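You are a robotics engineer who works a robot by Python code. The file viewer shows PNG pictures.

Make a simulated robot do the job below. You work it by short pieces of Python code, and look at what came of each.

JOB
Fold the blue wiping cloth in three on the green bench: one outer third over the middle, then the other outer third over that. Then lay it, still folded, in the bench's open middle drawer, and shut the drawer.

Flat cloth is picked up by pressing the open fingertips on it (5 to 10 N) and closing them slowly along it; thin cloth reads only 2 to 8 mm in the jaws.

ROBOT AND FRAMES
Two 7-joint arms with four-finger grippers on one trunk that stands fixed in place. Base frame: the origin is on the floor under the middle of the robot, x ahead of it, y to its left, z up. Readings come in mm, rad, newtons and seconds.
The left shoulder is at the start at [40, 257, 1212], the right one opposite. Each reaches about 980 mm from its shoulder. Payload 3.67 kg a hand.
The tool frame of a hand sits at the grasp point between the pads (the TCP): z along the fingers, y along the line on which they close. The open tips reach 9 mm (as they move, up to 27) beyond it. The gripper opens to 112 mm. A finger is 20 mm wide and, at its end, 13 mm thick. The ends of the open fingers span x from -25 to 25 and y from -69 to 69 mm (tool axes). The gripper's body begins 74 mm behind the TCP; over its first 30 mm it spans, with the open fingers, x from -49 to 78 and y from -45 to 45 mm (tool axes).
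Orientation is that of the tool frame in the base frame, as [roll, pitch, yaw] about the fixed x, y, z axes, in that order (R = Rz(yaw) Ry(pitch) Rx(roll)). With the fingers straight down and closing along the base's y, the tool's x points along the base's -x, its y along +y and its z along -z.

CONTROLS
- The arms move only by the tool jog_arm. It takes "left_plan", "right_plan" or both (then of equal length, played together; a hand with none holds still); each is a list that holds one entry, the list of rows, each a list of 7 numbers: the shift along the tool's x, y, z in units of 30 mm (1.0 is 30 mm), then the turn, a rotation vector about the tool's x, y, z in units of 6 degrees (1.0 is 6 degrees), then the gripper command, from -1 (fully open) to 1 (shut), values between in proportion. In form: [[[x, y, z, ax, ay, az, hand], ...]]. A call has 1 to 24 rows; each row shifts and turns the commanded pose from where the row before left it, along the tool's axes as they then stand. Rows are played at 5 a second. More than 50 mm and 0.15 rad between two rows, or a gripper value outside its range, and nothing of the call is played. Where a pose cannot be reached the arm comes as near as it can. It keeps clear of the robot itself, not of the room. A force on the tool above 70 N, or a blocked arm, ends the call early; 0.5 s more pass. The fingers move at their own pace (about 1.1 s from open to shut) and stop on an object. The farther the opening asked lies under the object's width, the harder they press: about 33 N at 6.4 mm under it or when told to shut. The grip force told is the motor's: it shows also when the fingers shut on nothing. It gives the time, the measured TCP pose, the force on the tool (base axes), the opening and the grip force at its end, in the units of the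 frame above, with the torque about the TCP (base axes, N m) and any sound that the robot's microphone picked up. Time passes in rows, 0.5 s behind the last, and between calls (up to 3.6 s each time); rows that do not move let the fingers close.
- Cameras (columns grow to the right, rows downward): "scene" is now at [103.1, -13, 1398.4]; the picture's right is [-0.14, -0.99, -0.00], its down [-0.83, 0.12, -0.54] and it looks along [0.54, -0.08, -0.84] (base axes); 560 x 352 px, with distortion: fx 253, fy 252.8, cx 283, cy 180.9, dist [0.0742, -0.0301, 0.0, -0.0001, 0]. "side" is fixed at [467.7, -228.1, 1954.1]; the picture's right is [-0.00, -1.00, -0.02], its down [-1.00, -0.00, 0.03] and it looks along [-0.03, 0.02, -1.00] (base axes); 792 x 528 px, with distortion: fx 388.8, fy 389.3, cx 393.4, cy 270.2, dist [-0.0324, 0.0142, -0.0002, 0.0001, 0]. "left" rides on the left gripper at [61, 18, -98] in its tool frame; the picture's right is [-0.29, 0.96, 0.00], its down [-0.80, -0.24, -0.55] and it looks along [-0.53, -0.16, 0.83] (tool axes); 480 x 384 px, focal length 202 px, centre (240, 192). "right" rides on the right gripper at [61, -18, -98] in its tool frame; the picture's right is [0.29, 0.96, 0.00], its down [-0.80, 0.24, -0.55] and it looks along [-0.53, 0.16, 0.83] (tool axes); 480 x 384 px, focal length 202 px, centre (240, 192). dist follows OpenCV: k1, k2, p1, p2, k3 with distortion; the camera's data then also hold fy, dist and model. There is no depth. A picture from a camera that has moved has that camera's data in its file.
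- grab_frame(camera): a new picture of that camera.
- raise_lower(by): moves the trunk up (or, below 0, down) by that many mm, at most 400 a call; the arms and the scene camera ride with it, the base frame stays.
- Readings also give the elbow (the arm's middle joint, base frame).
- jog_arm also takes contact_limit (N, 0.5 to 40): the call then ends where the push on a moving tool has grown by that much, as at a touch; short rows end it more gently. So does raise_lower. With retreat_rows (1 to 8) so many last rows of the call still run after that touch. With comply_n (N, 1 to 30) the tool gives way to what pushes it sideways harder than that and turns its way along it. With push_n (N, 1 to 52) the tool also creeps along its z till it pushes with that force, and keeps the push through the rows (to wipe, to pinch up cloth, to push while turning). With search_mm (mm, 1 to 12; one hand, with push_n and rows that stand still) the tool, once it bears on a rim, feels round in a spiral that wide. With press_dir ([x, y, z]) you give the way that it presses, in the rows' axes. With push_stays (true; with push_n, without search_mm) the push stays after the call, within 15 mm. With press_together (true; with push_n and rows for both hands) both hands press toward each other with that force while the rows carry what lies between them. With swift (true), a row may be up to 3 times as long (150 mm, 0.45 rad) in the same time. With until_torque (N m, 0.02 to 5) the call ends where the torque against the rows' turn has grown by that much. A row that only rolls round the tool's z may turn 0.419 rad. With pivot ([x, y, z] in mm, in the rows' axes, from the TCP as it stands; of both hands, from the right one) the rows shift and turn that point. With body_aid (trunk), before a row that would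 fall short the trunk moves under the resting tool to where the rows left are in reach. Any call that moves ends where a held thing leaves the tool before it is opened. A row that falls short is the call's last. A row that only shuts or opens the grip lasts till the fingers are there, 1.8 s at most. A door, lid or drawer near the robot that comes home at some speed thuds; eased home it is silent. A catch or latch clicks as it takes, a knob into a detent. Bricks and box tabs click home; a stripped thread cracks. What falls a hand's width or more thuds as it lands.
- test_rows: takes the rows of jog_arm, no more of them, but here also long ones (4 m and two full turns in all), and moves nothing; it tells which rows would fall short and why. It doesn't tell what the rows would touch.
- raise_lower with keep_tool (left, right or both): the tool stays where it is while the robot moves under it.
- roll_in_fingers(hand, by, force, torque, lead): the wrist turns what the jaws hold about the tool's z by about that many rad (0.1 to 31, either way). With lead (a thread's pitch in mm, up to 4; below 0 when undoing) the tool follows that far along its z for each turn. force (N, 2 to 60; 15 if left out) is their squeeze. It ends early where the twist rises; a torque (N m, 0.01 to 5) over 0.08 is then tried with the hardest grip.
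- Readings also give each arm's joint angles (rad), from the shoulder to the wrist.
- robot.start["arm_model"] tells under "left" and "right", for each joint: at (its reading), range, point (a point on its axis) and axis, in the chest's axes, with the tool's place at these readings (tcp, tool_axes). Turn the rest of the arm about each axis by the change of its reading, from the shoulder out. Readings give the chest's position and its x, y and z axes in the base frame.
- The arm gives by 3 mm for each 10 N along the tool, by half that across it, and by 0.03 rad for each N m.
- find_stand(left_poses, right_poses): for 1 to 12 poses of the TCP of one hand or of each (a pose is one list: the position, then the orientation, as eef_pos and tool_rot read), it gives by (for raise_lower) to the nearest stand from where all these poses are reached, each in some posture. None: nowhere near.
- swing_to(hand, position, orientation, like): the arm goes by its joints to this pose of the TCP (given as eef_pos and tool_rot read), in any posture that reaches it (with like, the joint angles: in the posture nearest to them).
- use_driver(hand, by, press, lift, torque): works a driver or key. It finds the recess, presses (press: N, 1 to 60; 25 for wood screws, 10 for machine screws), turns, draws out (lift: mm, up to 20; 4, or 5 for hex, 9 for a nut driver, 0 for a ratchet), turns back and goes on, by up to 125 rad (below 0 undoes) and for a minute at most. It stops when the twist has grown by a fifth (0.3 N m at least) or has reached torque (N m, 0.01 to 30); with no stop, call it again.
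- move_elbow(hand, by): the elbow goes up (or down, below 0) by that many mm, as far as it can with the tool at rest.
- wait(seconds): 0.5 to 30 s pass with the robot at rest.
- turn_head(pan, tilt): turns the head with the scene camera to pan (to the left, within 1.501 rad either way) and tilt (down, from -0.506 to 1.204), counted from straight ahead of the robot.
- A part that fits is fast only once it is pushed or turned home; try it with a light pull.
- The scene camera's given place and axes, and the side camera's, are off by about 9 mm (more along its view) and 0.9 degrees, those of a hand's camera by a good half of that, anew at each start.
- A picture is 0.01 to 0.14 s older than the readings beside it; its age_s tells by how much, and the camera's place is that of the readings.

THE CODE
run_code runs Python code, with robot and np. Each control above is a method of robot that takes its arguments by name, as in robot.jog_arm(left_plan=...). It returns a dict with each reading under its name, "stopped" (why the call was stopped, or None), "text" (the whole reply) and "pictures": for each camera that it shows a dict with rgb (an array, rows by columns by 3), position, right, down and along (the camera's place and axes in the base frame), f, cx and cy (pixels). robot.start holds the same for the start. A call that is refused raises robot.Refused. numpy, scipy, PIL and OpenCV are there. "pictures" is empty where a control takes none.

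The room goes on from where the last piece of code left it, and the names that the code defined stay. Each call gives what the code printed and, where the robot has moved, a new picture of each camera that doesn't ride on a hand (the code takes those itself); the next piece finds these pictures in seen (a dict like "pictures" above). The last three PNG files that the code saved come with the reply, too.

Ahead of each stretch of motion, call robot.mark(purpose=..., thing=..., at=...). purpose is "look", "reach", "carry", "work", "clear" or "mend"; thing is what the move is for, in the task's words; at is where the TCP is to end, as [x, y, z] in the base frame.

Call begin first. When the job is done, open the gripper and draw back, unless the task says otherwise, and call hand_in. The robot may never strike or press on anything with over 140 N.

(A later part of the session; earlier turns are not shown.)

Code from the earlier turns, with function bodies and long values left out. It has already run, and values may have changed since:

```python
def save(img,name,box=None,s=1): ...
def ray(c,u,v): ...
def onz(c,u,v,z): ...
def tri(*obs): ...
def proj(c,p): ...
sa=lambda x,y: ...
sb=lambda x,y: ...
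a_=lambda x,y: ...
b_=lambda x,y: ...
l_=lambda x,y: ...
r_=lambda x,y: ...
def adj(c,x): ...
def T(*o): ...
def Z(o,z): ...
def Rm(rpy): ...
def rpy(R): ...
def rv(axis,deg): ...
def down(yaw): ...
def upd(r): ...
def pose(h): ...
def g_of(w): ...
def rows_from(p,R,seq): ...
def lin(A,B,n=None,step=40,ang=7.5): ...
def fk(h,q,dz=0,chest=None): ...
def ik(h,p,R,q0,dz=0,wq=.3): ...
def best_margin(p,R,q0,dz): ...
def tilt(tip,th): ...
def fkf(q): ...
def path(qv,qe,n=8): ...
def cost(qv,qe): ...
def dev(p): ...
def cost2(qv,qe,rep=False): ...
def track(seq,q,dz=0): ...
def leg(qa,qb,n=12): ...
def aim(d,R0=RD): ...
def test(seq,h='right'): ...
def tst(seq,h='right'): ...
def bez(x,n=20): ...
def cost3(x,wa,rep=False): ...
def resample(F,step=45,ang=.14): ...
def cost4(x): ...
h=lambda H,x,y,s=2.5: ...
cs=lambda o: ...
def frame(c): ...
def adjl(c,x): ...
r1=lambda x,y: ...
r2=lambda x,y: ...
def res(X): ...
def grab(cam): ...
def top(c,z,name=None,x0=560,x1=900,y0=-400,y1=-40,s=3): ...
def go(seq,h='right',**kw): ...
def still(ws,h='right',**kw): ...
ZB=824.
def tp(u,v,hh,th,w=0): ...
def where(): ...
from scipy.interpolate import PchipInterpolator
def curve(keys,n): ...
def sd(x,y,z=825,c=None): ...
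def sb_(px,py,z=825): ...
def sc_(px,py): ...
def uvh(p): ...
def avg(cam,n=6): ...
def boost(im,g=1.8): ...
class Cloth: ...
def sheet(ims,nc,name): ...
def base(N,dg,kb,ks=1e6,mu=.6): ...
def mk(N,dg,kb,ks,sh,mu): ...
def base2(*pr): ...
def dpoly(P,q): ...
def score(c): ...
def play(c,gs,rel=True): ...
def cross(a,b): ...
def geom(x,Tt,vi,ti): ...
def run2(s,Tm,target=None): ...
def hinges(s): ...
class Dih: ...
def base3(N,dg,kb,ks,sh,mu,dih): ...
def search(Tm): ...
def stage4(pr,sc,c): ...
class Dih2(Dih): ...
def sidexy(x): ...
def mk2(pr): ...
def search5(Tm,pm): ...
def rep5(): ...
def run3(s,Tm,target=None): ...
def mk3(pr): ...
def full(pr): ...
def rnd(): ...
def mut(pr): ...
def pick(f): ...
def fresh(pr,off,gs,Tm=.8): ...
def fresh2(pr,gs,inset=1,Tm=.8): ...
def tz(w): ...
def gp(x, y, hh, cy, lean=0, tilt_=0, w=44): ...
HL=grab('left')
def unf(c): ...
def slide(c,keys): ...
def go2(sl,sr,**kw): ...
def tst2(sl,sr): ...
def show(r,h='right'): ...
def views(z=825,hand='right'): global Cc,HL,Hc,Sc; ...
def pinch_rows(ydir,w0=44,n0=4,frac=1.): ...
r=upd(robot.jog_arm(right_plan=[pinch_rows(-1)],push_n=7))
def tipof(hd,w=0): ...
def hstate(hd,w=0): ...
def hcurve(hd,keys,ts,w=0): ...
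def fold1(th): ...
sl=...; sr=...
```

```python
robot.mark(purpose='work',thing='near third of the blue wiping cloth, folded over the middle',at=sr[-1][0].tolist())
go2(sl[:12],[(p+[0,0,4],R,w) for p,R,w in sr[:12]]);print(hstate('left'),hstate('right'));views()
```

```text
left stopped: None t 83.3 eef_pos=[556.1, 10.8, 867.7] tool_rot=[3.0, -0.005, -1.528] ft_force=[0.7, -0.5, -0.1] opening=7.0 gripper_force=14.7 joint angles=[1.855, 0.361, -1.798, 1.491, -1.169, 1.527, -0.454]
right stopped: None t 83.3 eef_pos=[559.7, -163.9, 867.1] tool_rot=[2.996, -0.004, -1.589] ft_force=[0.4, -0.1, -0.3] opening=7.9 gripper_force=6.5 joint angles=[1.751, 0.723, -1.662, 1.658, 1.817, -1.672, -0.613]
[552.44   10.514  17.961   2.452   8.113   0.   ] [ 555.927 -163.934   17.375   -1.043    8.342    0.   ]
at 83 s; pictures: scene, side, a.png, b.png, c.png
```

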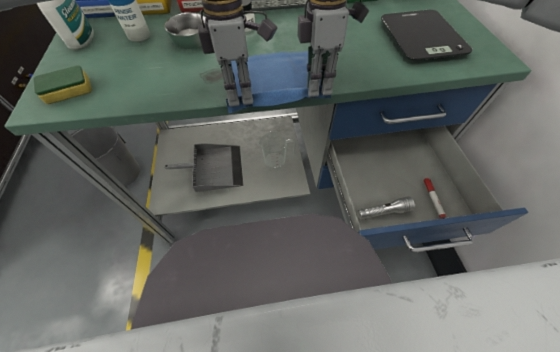

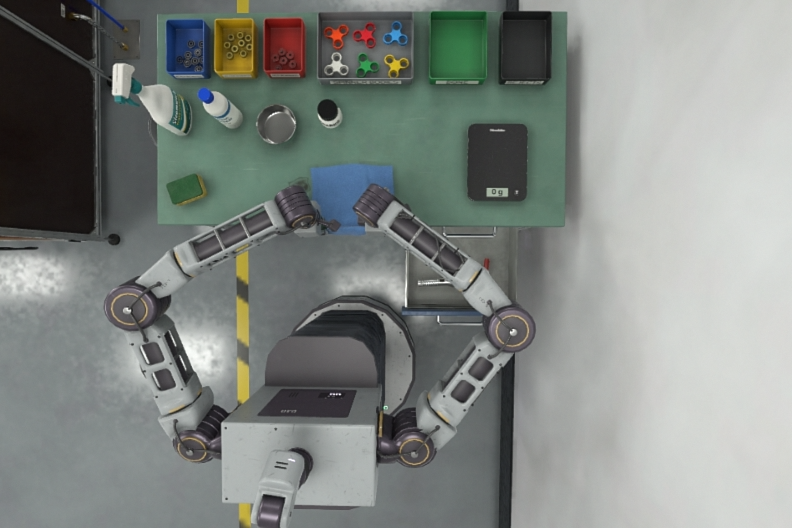

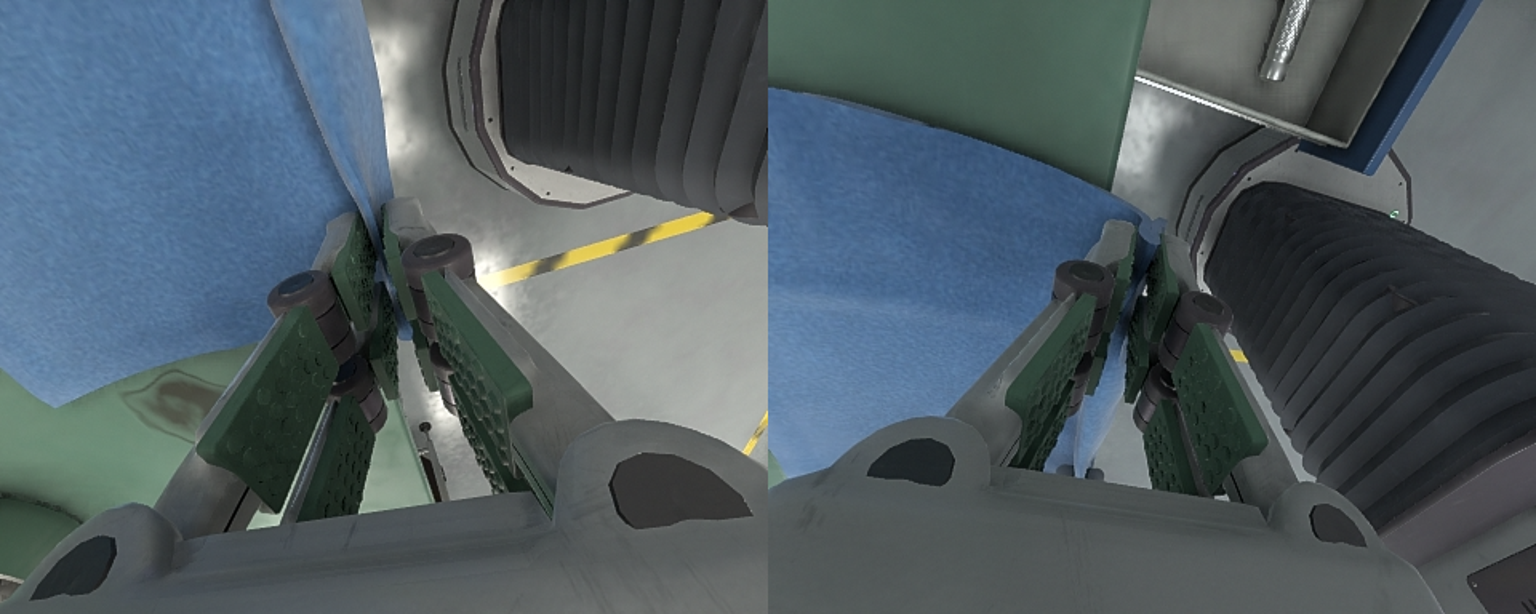

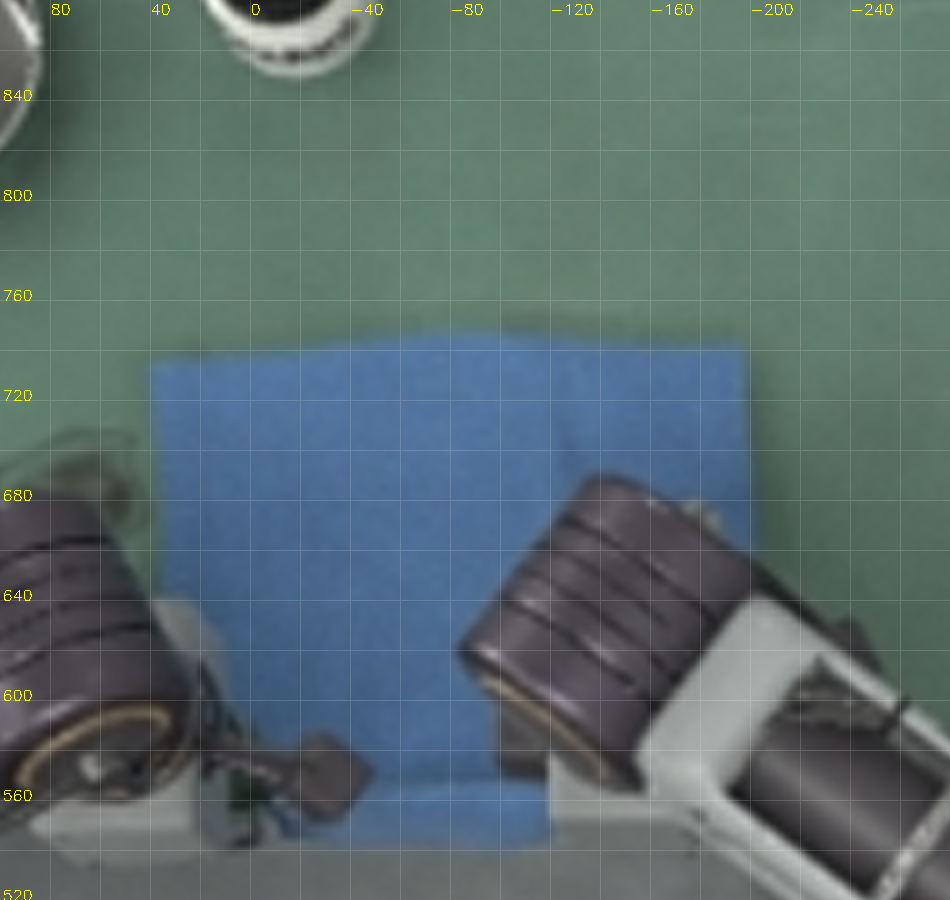

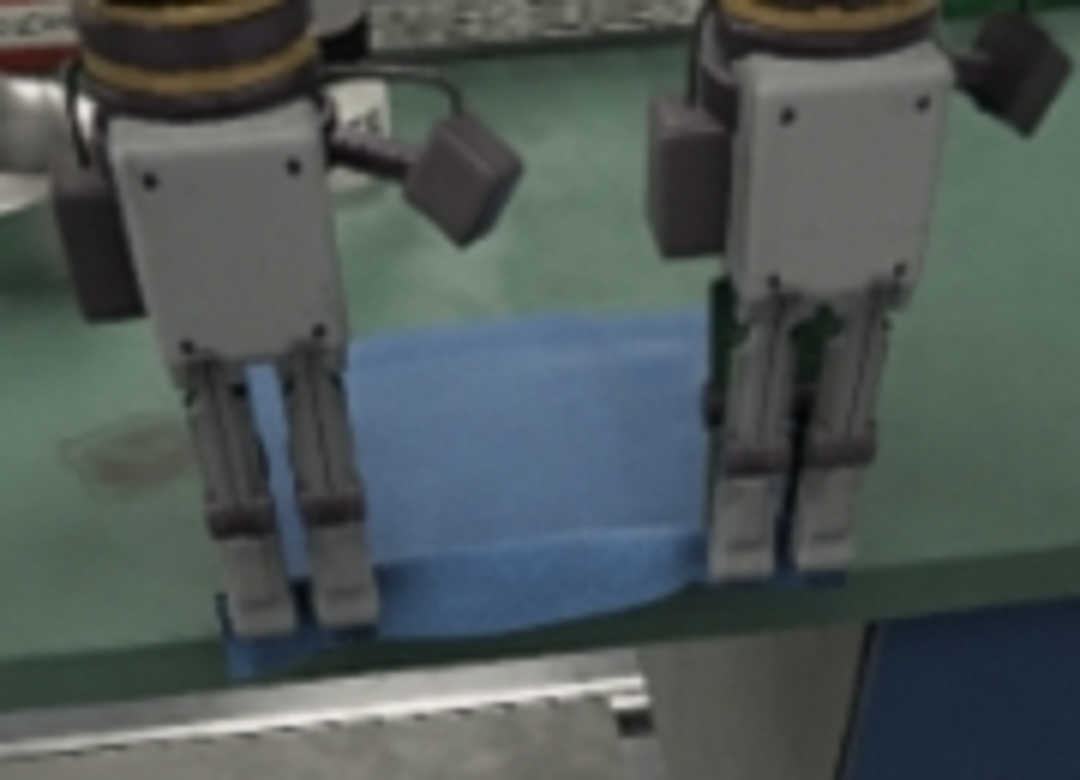

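```python
for th in(37,36,35,34,32):
    o=[hcurve(hd,[(x1+12,y1,33,c1,20,0),(x1+34,y1,37,c1,th-3,0),(x1+54,y1,18,c1,th,0)],[3,7,12]) for hd,x1,y1,c1 in(('left',551,11,2),('right',556,-163,0))]
    t=tst2(*o);print(th,t[:100])
    if t.startswith('every'): break
go2(*o);print(hstate('left'),hstate('right'));views()
def zoomh():
    save(np.hstack([HL['rgb'][60:260,140:340],Hc['rgb'][60:260,140:340]]),'a.png',None,4)
zoomh()
```

```text
37 every row is in reach
left stopped: None t 86.5 eef_pos=[622.0, 10.2, 864.0] tool_rot=[2.498, 0.003, -1.538] ft_force=[-0.8, 0.0, -0.3] opening=6.2 gripper_force=11.9 joint angles=[1.784, -0.213, -2.557, 0.414, -0.243, 1.991, -1.068]
right stopped: None t 86.5 eef_pos=[625.3, -163.4, 865.1] tool_rot=[2.503, 0.003, -1.569] ft_force=[-0.7, -0.3, -0.7] opening=7.9 gripper_force=6.4 joint angles=[1.777, 0.251, -2.028, 0.794, 2.297, -1.993, -1.061]
[606.404   9.751  19.202   1.879  36.875   0.   ] [ 609.802 -163.365   20.224    0.103   36.589    0.   ]
at 87 s; pictures: scene, side, b.png, c.png, a.png
```

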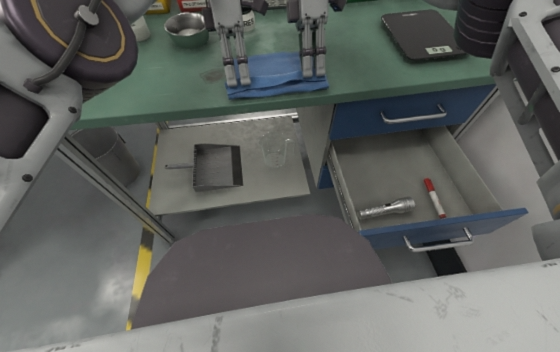

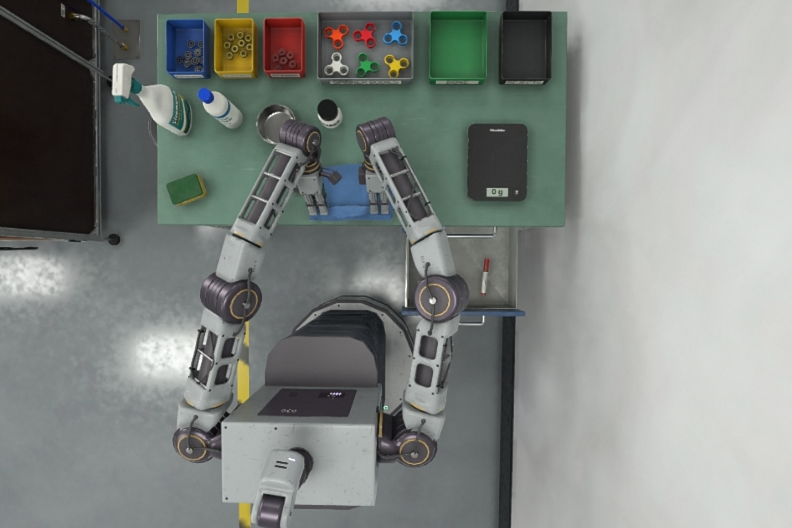

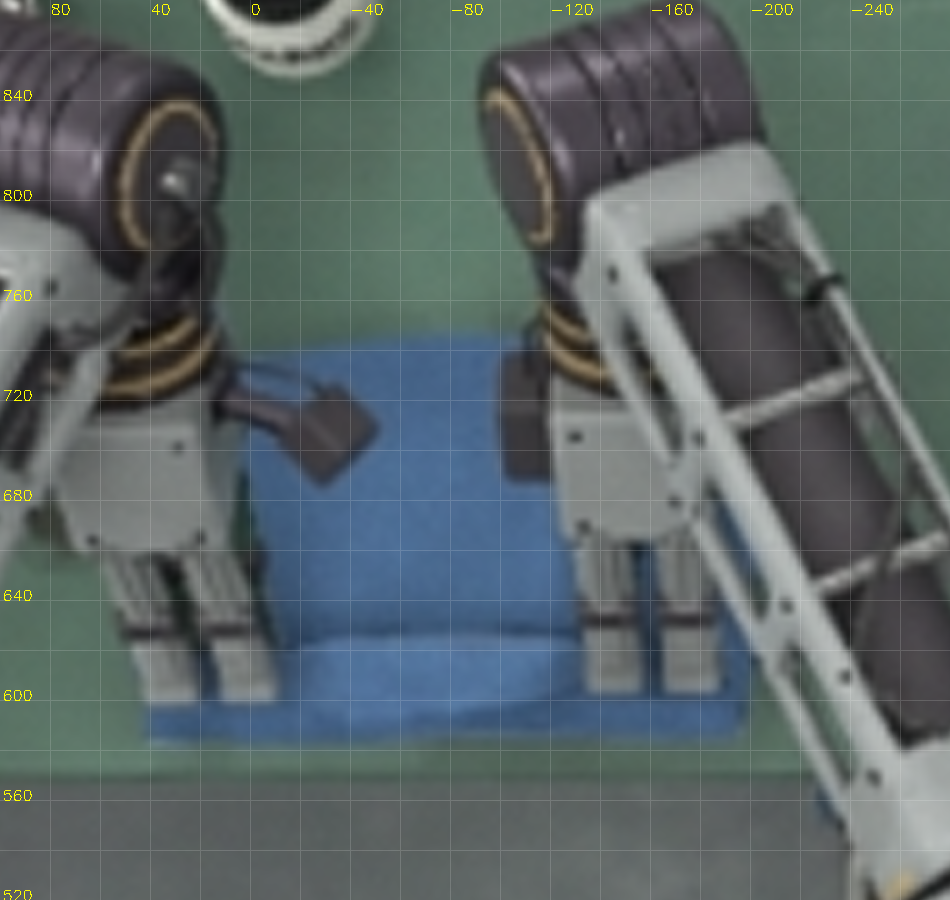

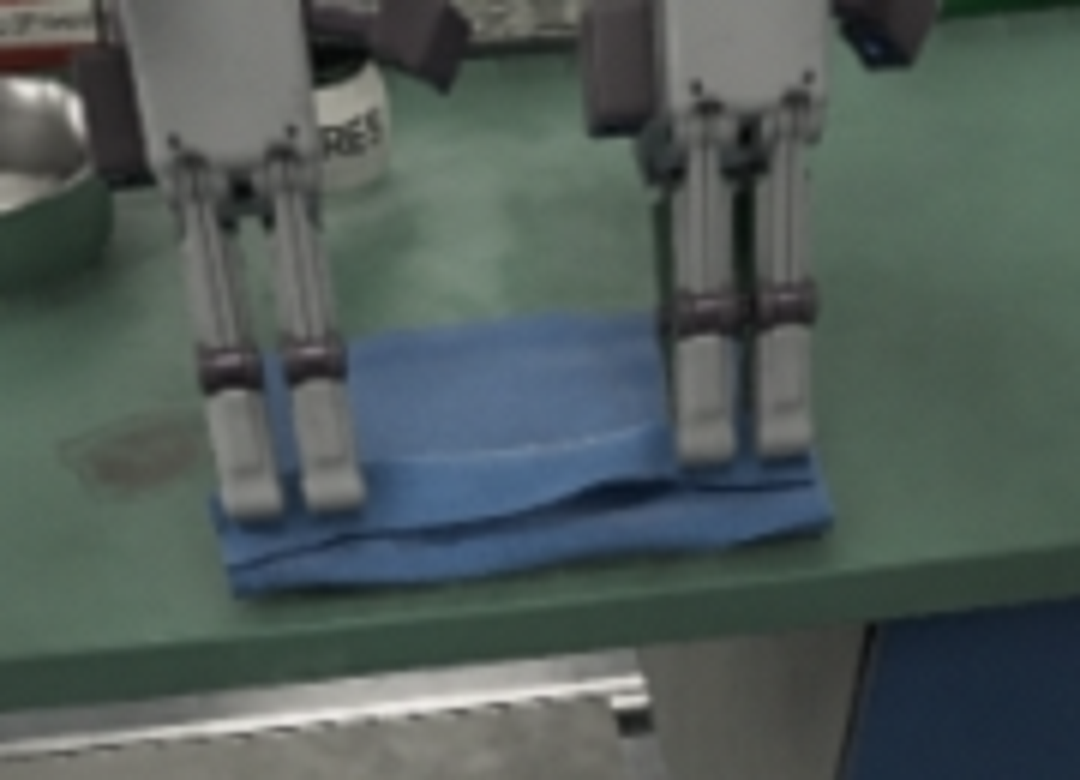

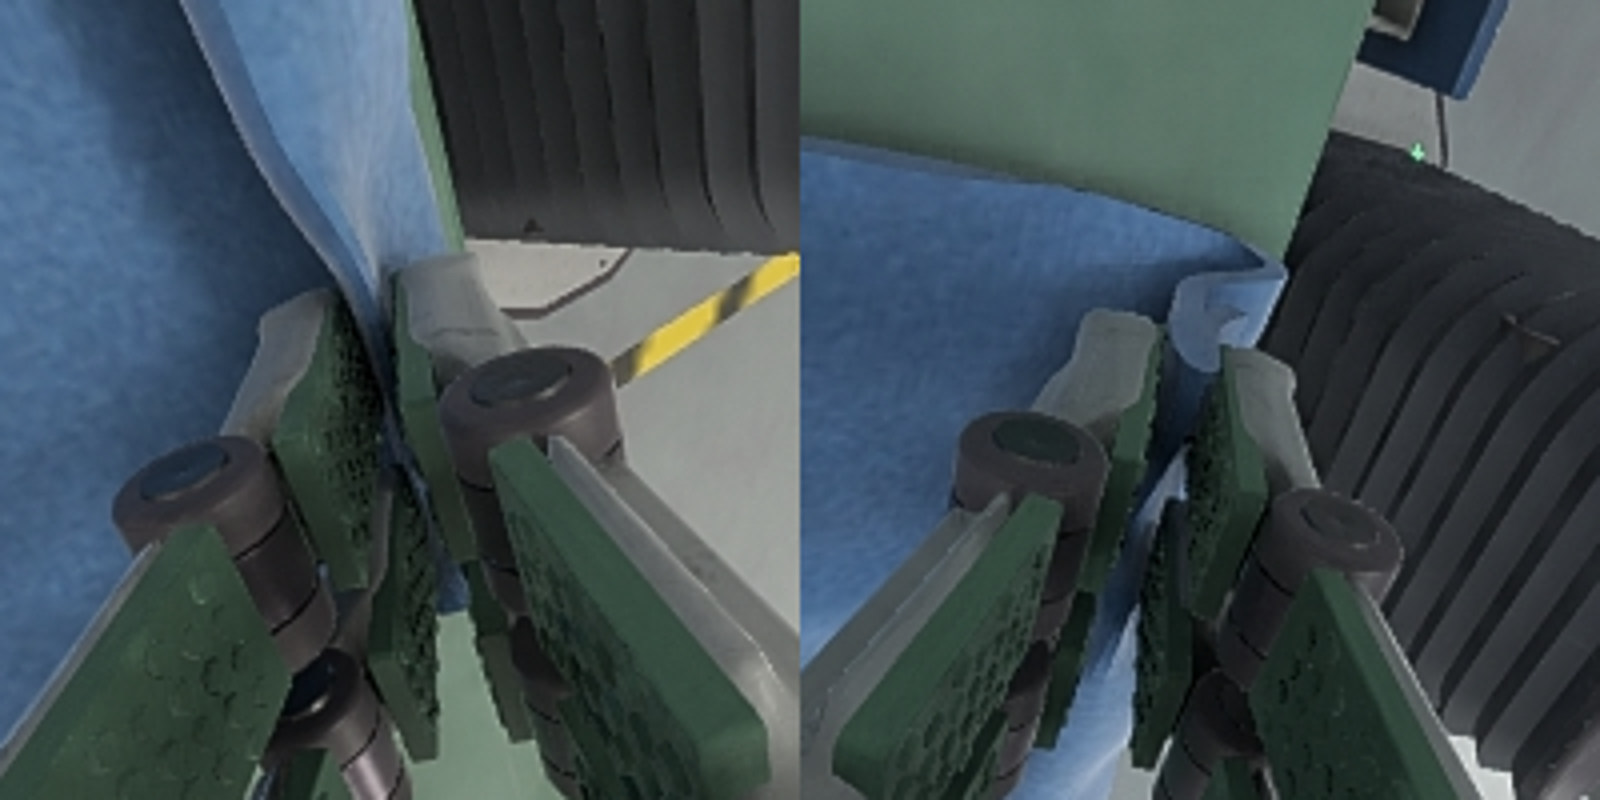

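```python
o=[]
for hd in('left','right'):
    x,y,hh,c1,th,_=hstate(hd,7)
    o.append(hcurve(hd,[(x,y,hh+1,c1,th-1,16),(x+1,y,hh+6,c1,th-2,32),(x+14,y,hh+22,c1,th-8,44),(x+24,y,hh+40,c1,th-16,44)],[1,3,6,8],7))
t=tst2(*o);print(t)
robot.mark(purpose='clear',thing='near third of the blue wiping cloth',at=o[1][-1][0].tolist())
go2(*o);print(hstate('left',44),hstate('right',44));views()
```

```text
every row is in reach
left stopped: None t 89.0 eef_pos=[639.3, 10.3, 905.6] tool_rot=[2.776, 0.001, -1.54] ft_force=[1.2, -0.1, 0.3] opening=44.9 gripper_force=0.0 joint angles=[1.97, -0.026, -2.246, 0.782, -0.588, 1.724, -0.929]
right stopped: None t 89.0 eef_pos=[641.8, -163.1, 907.7] tool_rot=[2.772, -0.002, -1.568] ft_force=[0.0, -0.3, 0.4] opening=42.3 gripper_force=0.1 joint angles=[1.922, 0.358, -2.007, 1.019, 2.204, -1.799, -0.986]
[630.294  10.046  58.065   1.764  20.947  44.   ] [ 632.697 -163.172   60.202    0.16    21.176   44.   ]
at 89 s; pictures: scene, side, a.png, b.png, c.png
```

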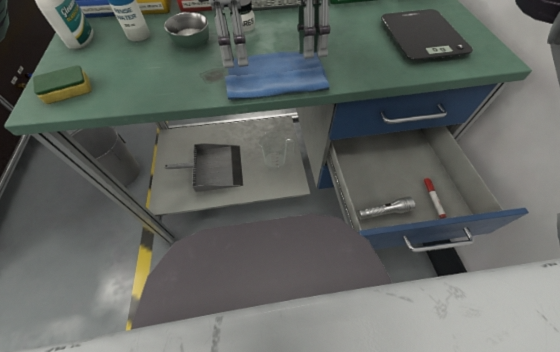

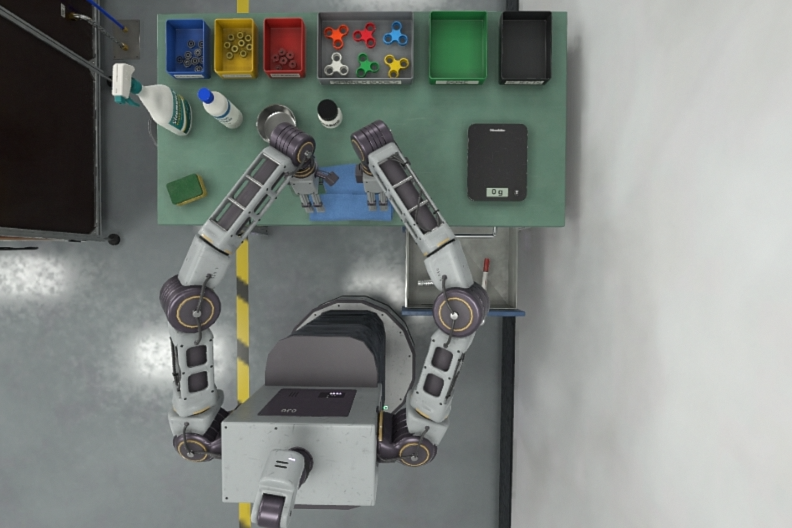

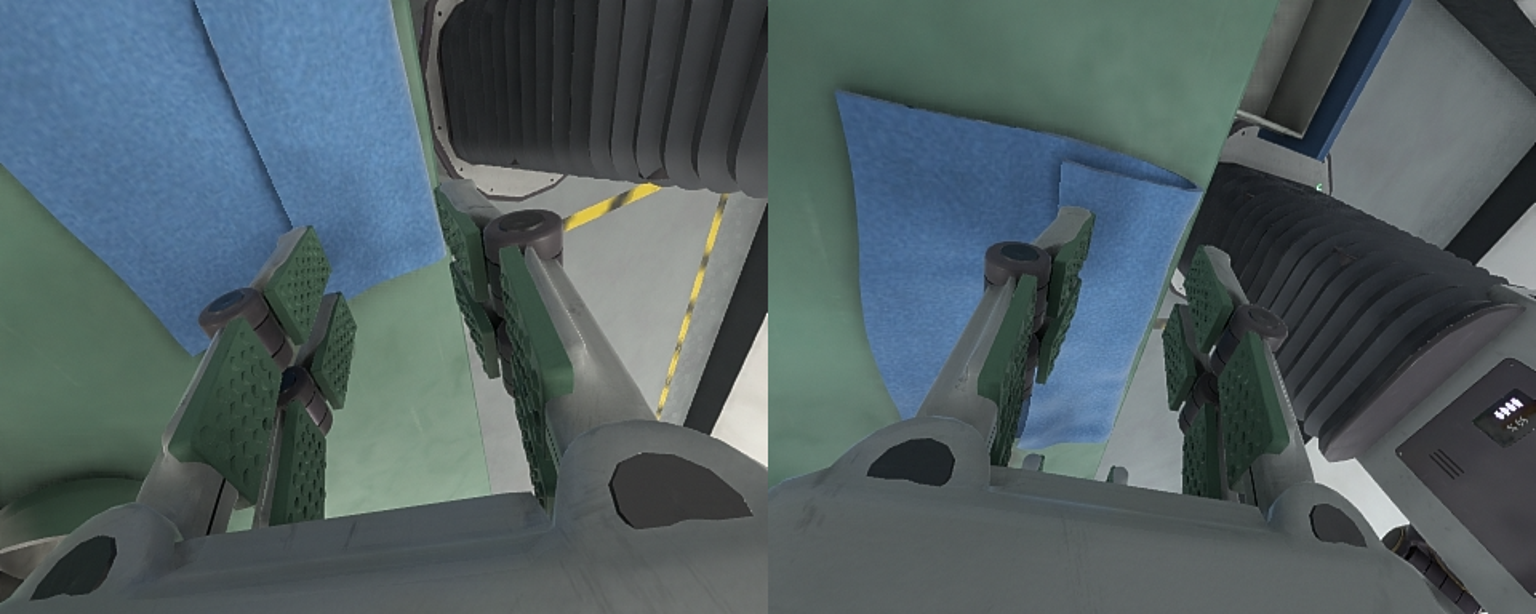

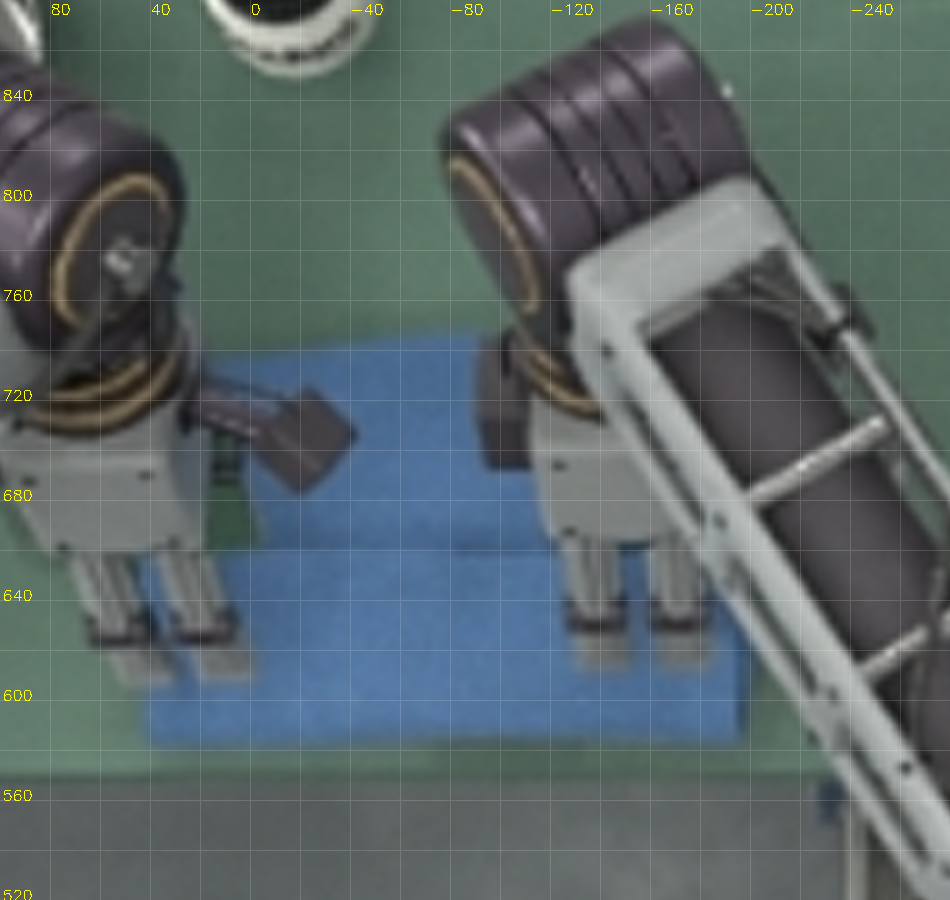

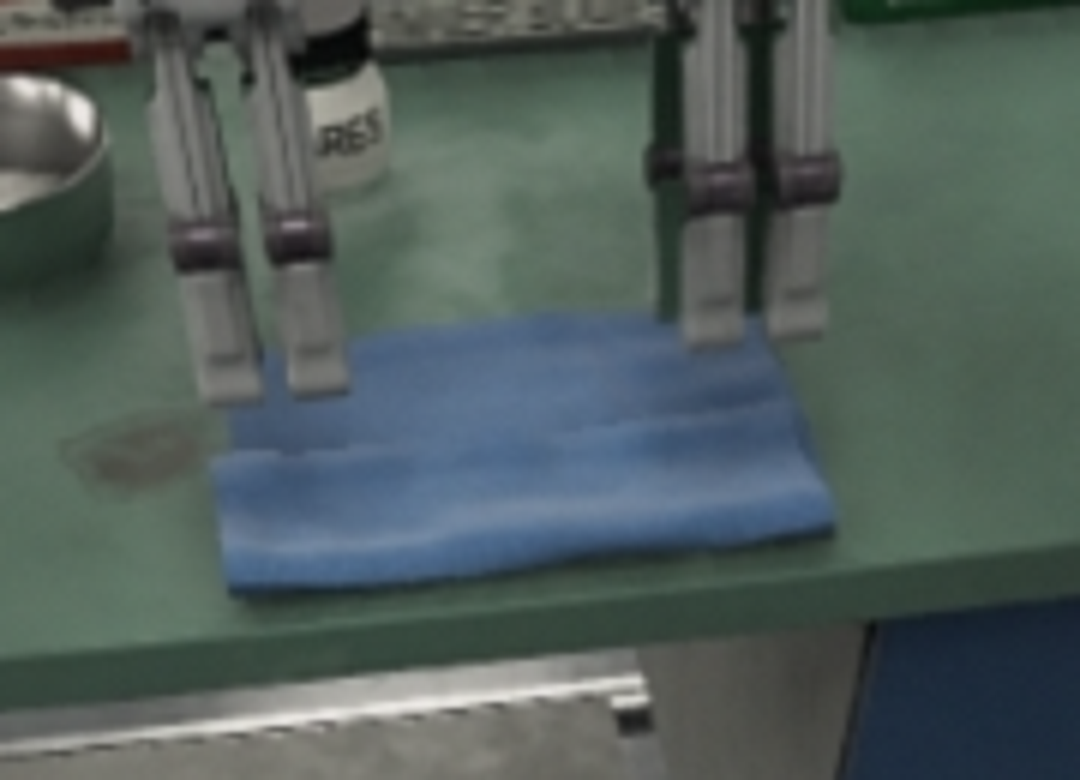

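```python
kw=dict(x0=560,x1=780,y0=-230,y1=70,s=3.5)
top(HL,826,'a.png',**kw);top(Hc,826,'b.png',**kw);
```

```text
at 89 s; pictures: a.png, b.png
```

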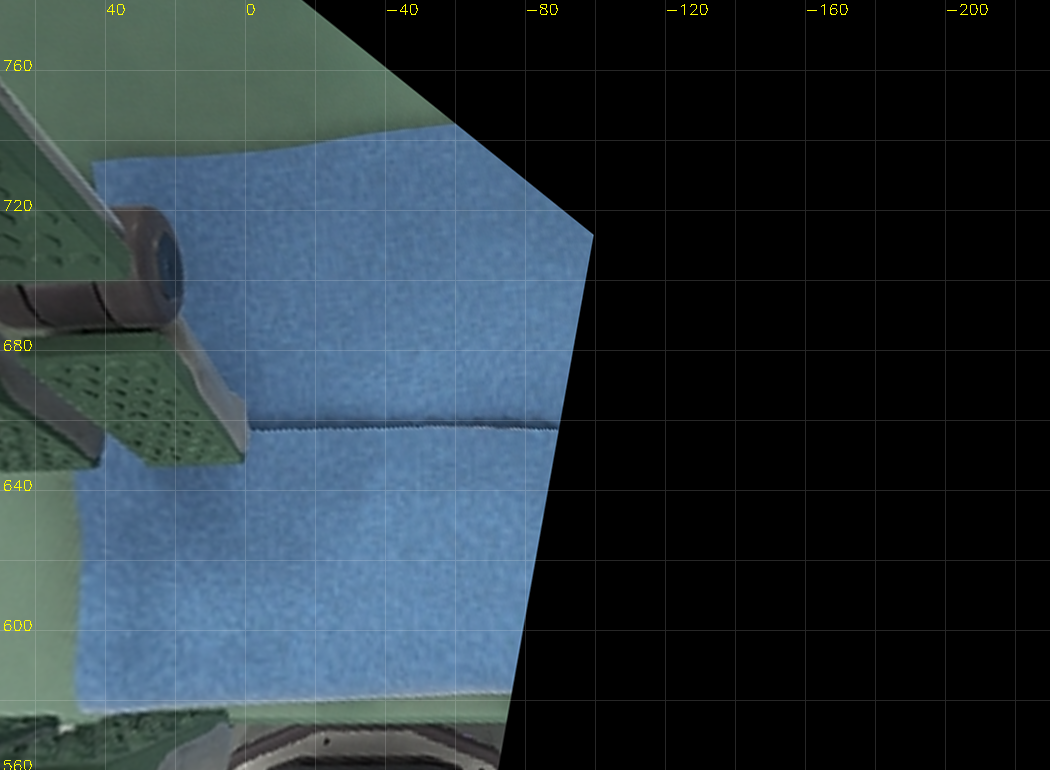

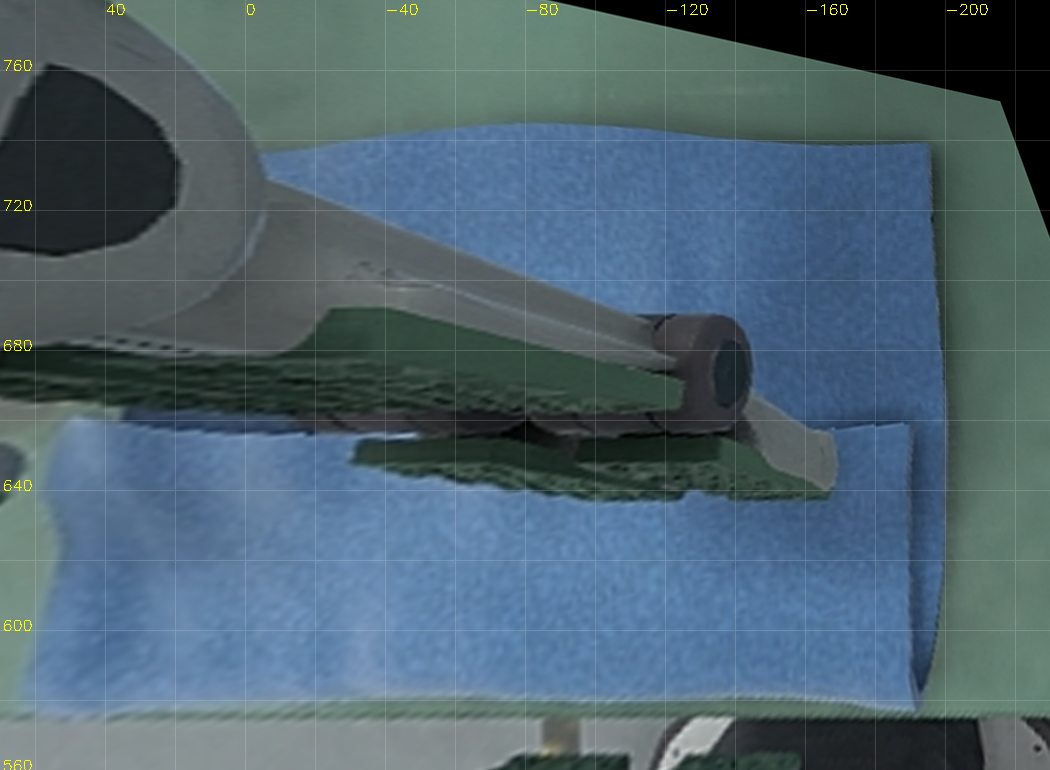

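```python
o=[hcurve(hd,[(x1-8,y1,28,1.5,2,44),(x1,y1,13,1.5,0,44),(x1,y1,4,1.5,0,44)],[4,6,8],44) for hd,x1,y1 in(('left',709,11),('right',712,-164))]
t=tst2(*o);print(t)
robot.mark(purpose='reach',thing='far corners of the blue wiping cloth',at=gp(712,-164,0,1.5)[0].tolist())
go2(*o)
r=upd(robot.jog_arm(left_plan=[pinch_rows(1)],right_plan=[pinch_rows(1)],push_n=7));show(r,'left');show(r)
print(hstate('left'),hstate('right'));views()
```

```text
every row is in reach
left stopped: None t 90.9 eef_pos=[708.1, 11.7, 851.8] tool_rot=[3.141, 0.0, -1.543] ft_force=[-0.6, 0.1, 0.3] opening=44.9 gripper_force=0.1 joint angles=[1.925, 0.028, -2.185, 0.881, -0.908, 1.377, -0.867]
right stopped: None t 90.9 eef_pos=[712.5, -162.7, 852.8] tool_rot=[3.141, 0.0, -1.551] ft_force=[-0.1, 0.1, -0.4] opening=42.3 gripper_force=0.0 joint angles=[1.904, 0.389, -2.051, 1.1, 2.004, -1.412, -0.99]
left stopped: None t 99.0 eef_pos=[689.6, 11.4, 849.0] tool_rot=[-3.136, -0.001, -1.544] ft_force=[1.2, -1.3, 6.7] opening=7.0 gripper_force=3.2 joint angles=[1.957, 0.072, -2.182, 1.004, -0.922, 1.333, -0.812]
right stopped: None t 99.0 eef_pos=[695.3, -163.1, 850.5] tool_rot=[-3.131, 0.002, -1.549] ft_force=[0.1, 1.3, 6.7] opening=7.2 gripper_force=25.7 joint angles=[1.92, 0.443, -2.044, 1.206, 1.974, -1.389, -0.941]
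[689.746  11.378  -1.      1.535  -0.32    0.   ] [ 695.574 -163.042    0.502    1.249   -0.607    0.   ]
at 99 s; pictures: scene, side, a.png, b.png, c.png
```

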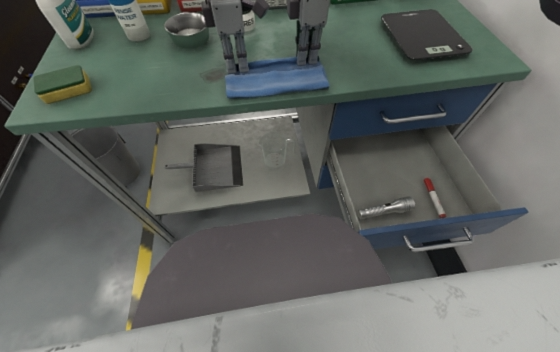

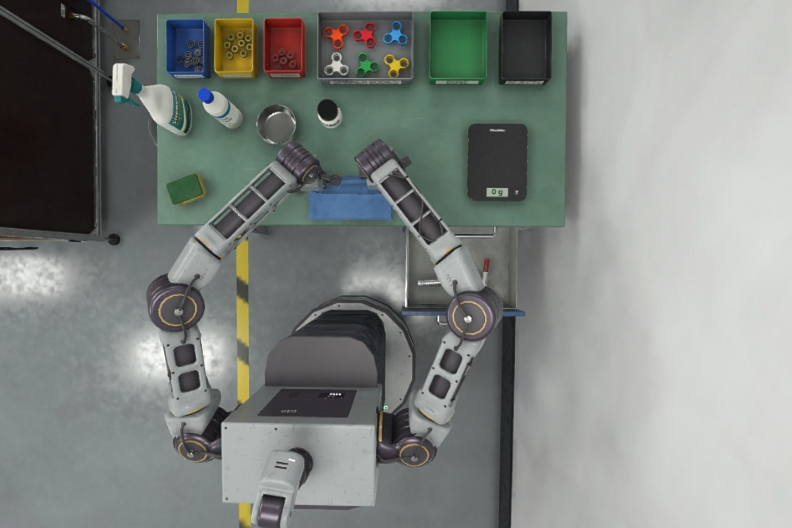

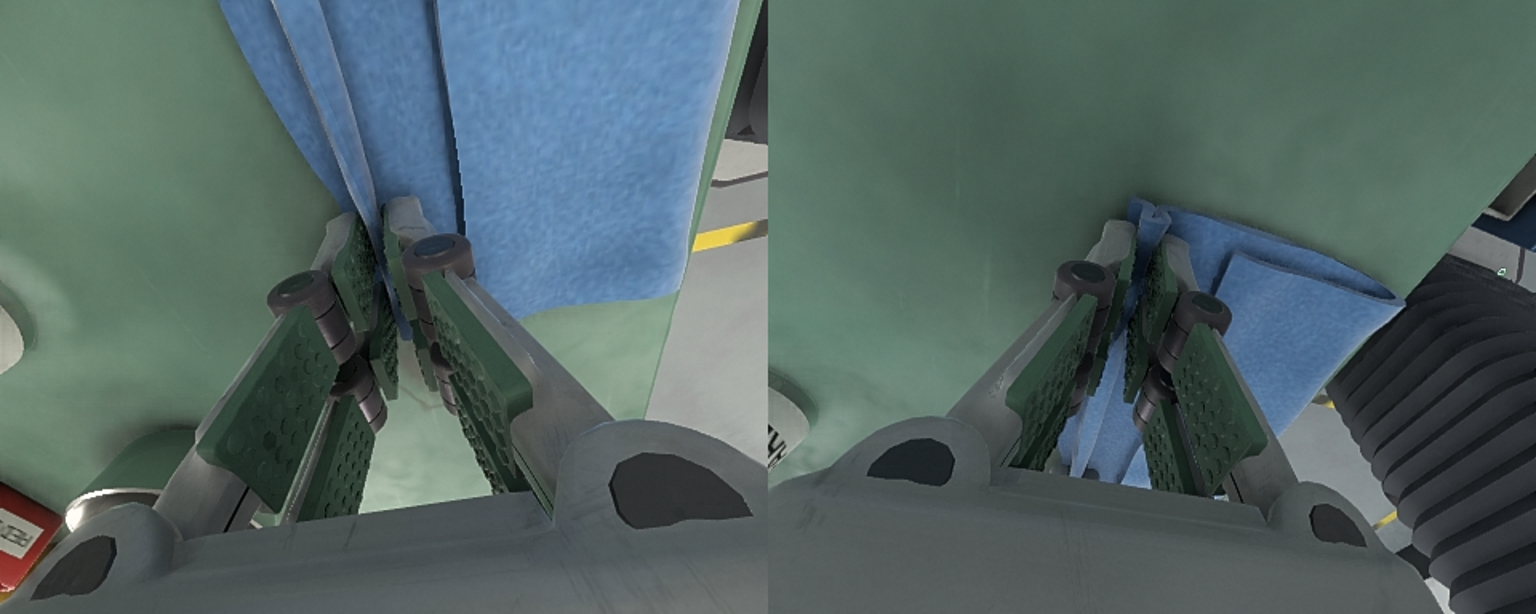

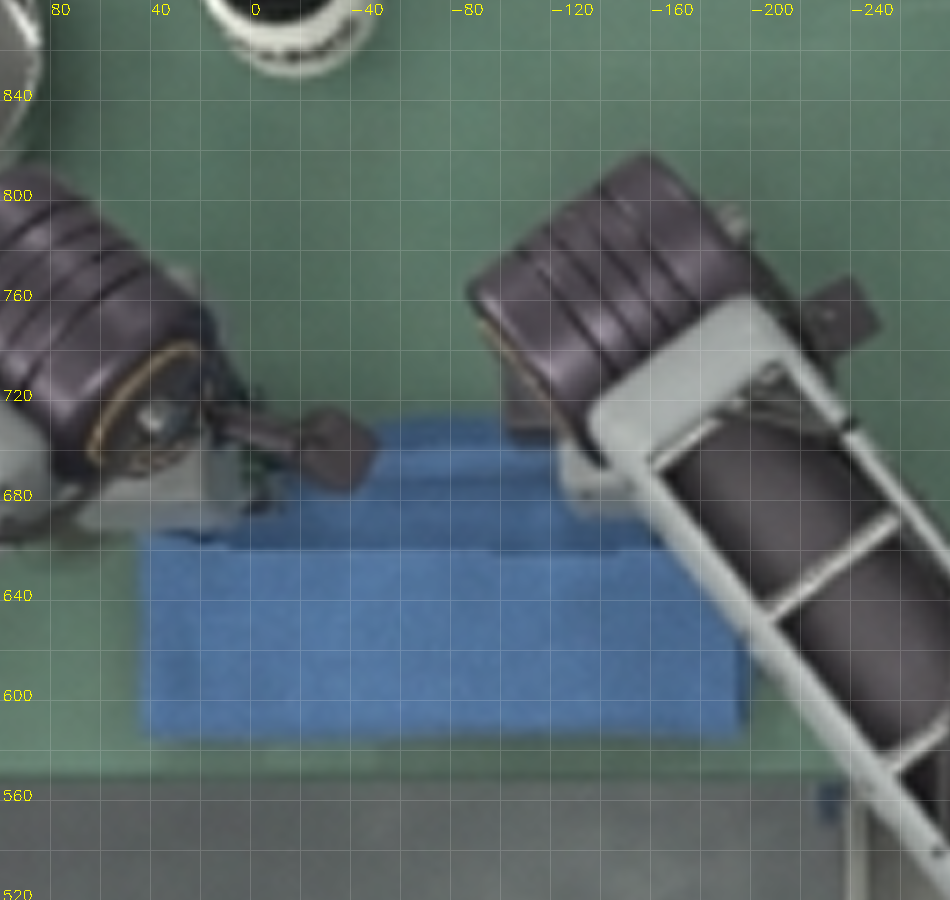

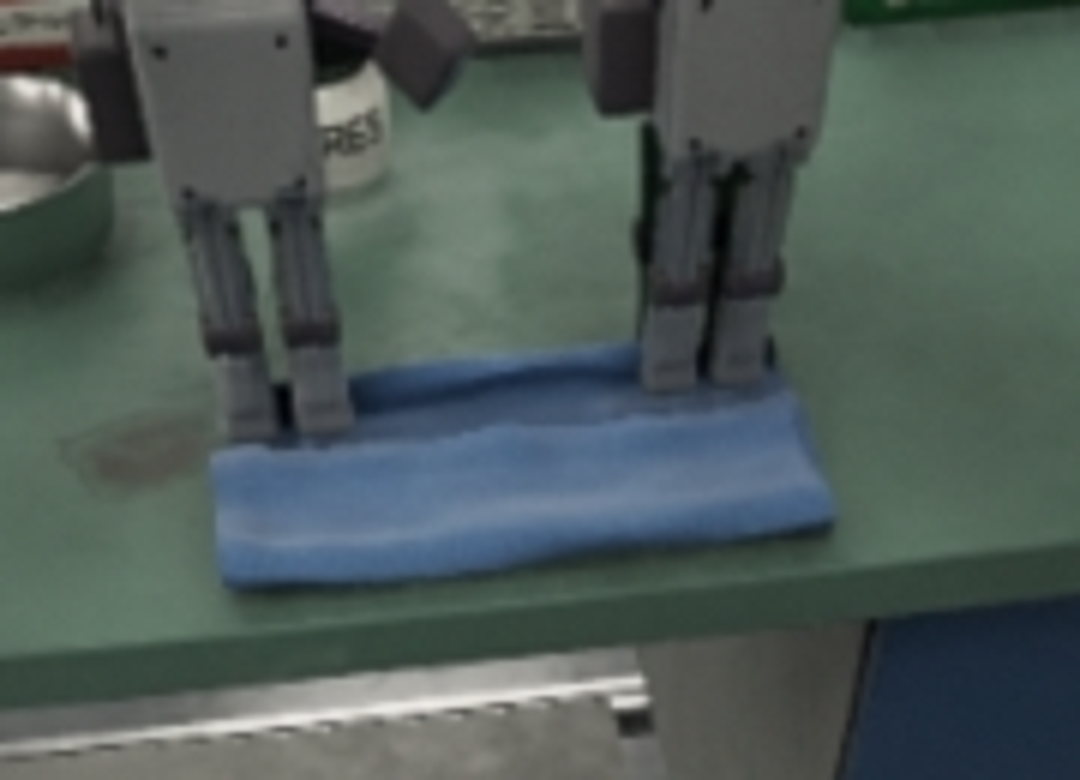

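```python
o=[]
for hd,xe in(('left',636),('right',639)):
    x,y,hh,c1,th,_=hstate(hd)
    o.append(hcurve(hd,[(x,y,hh+1,c1,0,0),(x-3,y,20,c1,-6,0),(x-13,y,36,c1,-22,0),(x-33,y,42,c1,-42,0),(xe,y,27,c1,-50,0)],[1,4,7,11,16]))
t=tst2(*o);print(t)
robot.mark(purpose='work',thing='far third of the blue wiping cloth, folded over the first',at=o[1][-1][0].tolist())
if t.startswith('every'): go2(*o)
print(hstate('left'),hstate('right'));views();zoomh()
```

```text
every row is in reach
left stopped: None t 102.6 eef_pos=[615.2, 9.1, 865.0] tool_rot=[-2.276, -0.002, -1.542] ft_force=[-0.2, -0.1, -0.7] opening=7.0 gripper_force=3.7 joint angles=[2.239, 0.251, -2.269, 1.958, -2.103, 1.012, 0.387]
right stopped: None t 102.6 eef_pos=[619.1, -165.6, 864.4] tool_rot=[-2.278, -0.002, -1.548] ft_force=[1.7, 0.0, -0.4] opening=6.1 gripper_force=21.8 joint angles=[2.11, 0.838, -2.206, 2.152, 0.803, -1.018, 0.024]
[634.991   9.636  24.147   1.65  -49.595   0.   ] [ 638.86  -165.183   23.508    1.306  -49.48     0.   ]
at 103 s; pictures: scene, side, b.png, c.png, a.png
```

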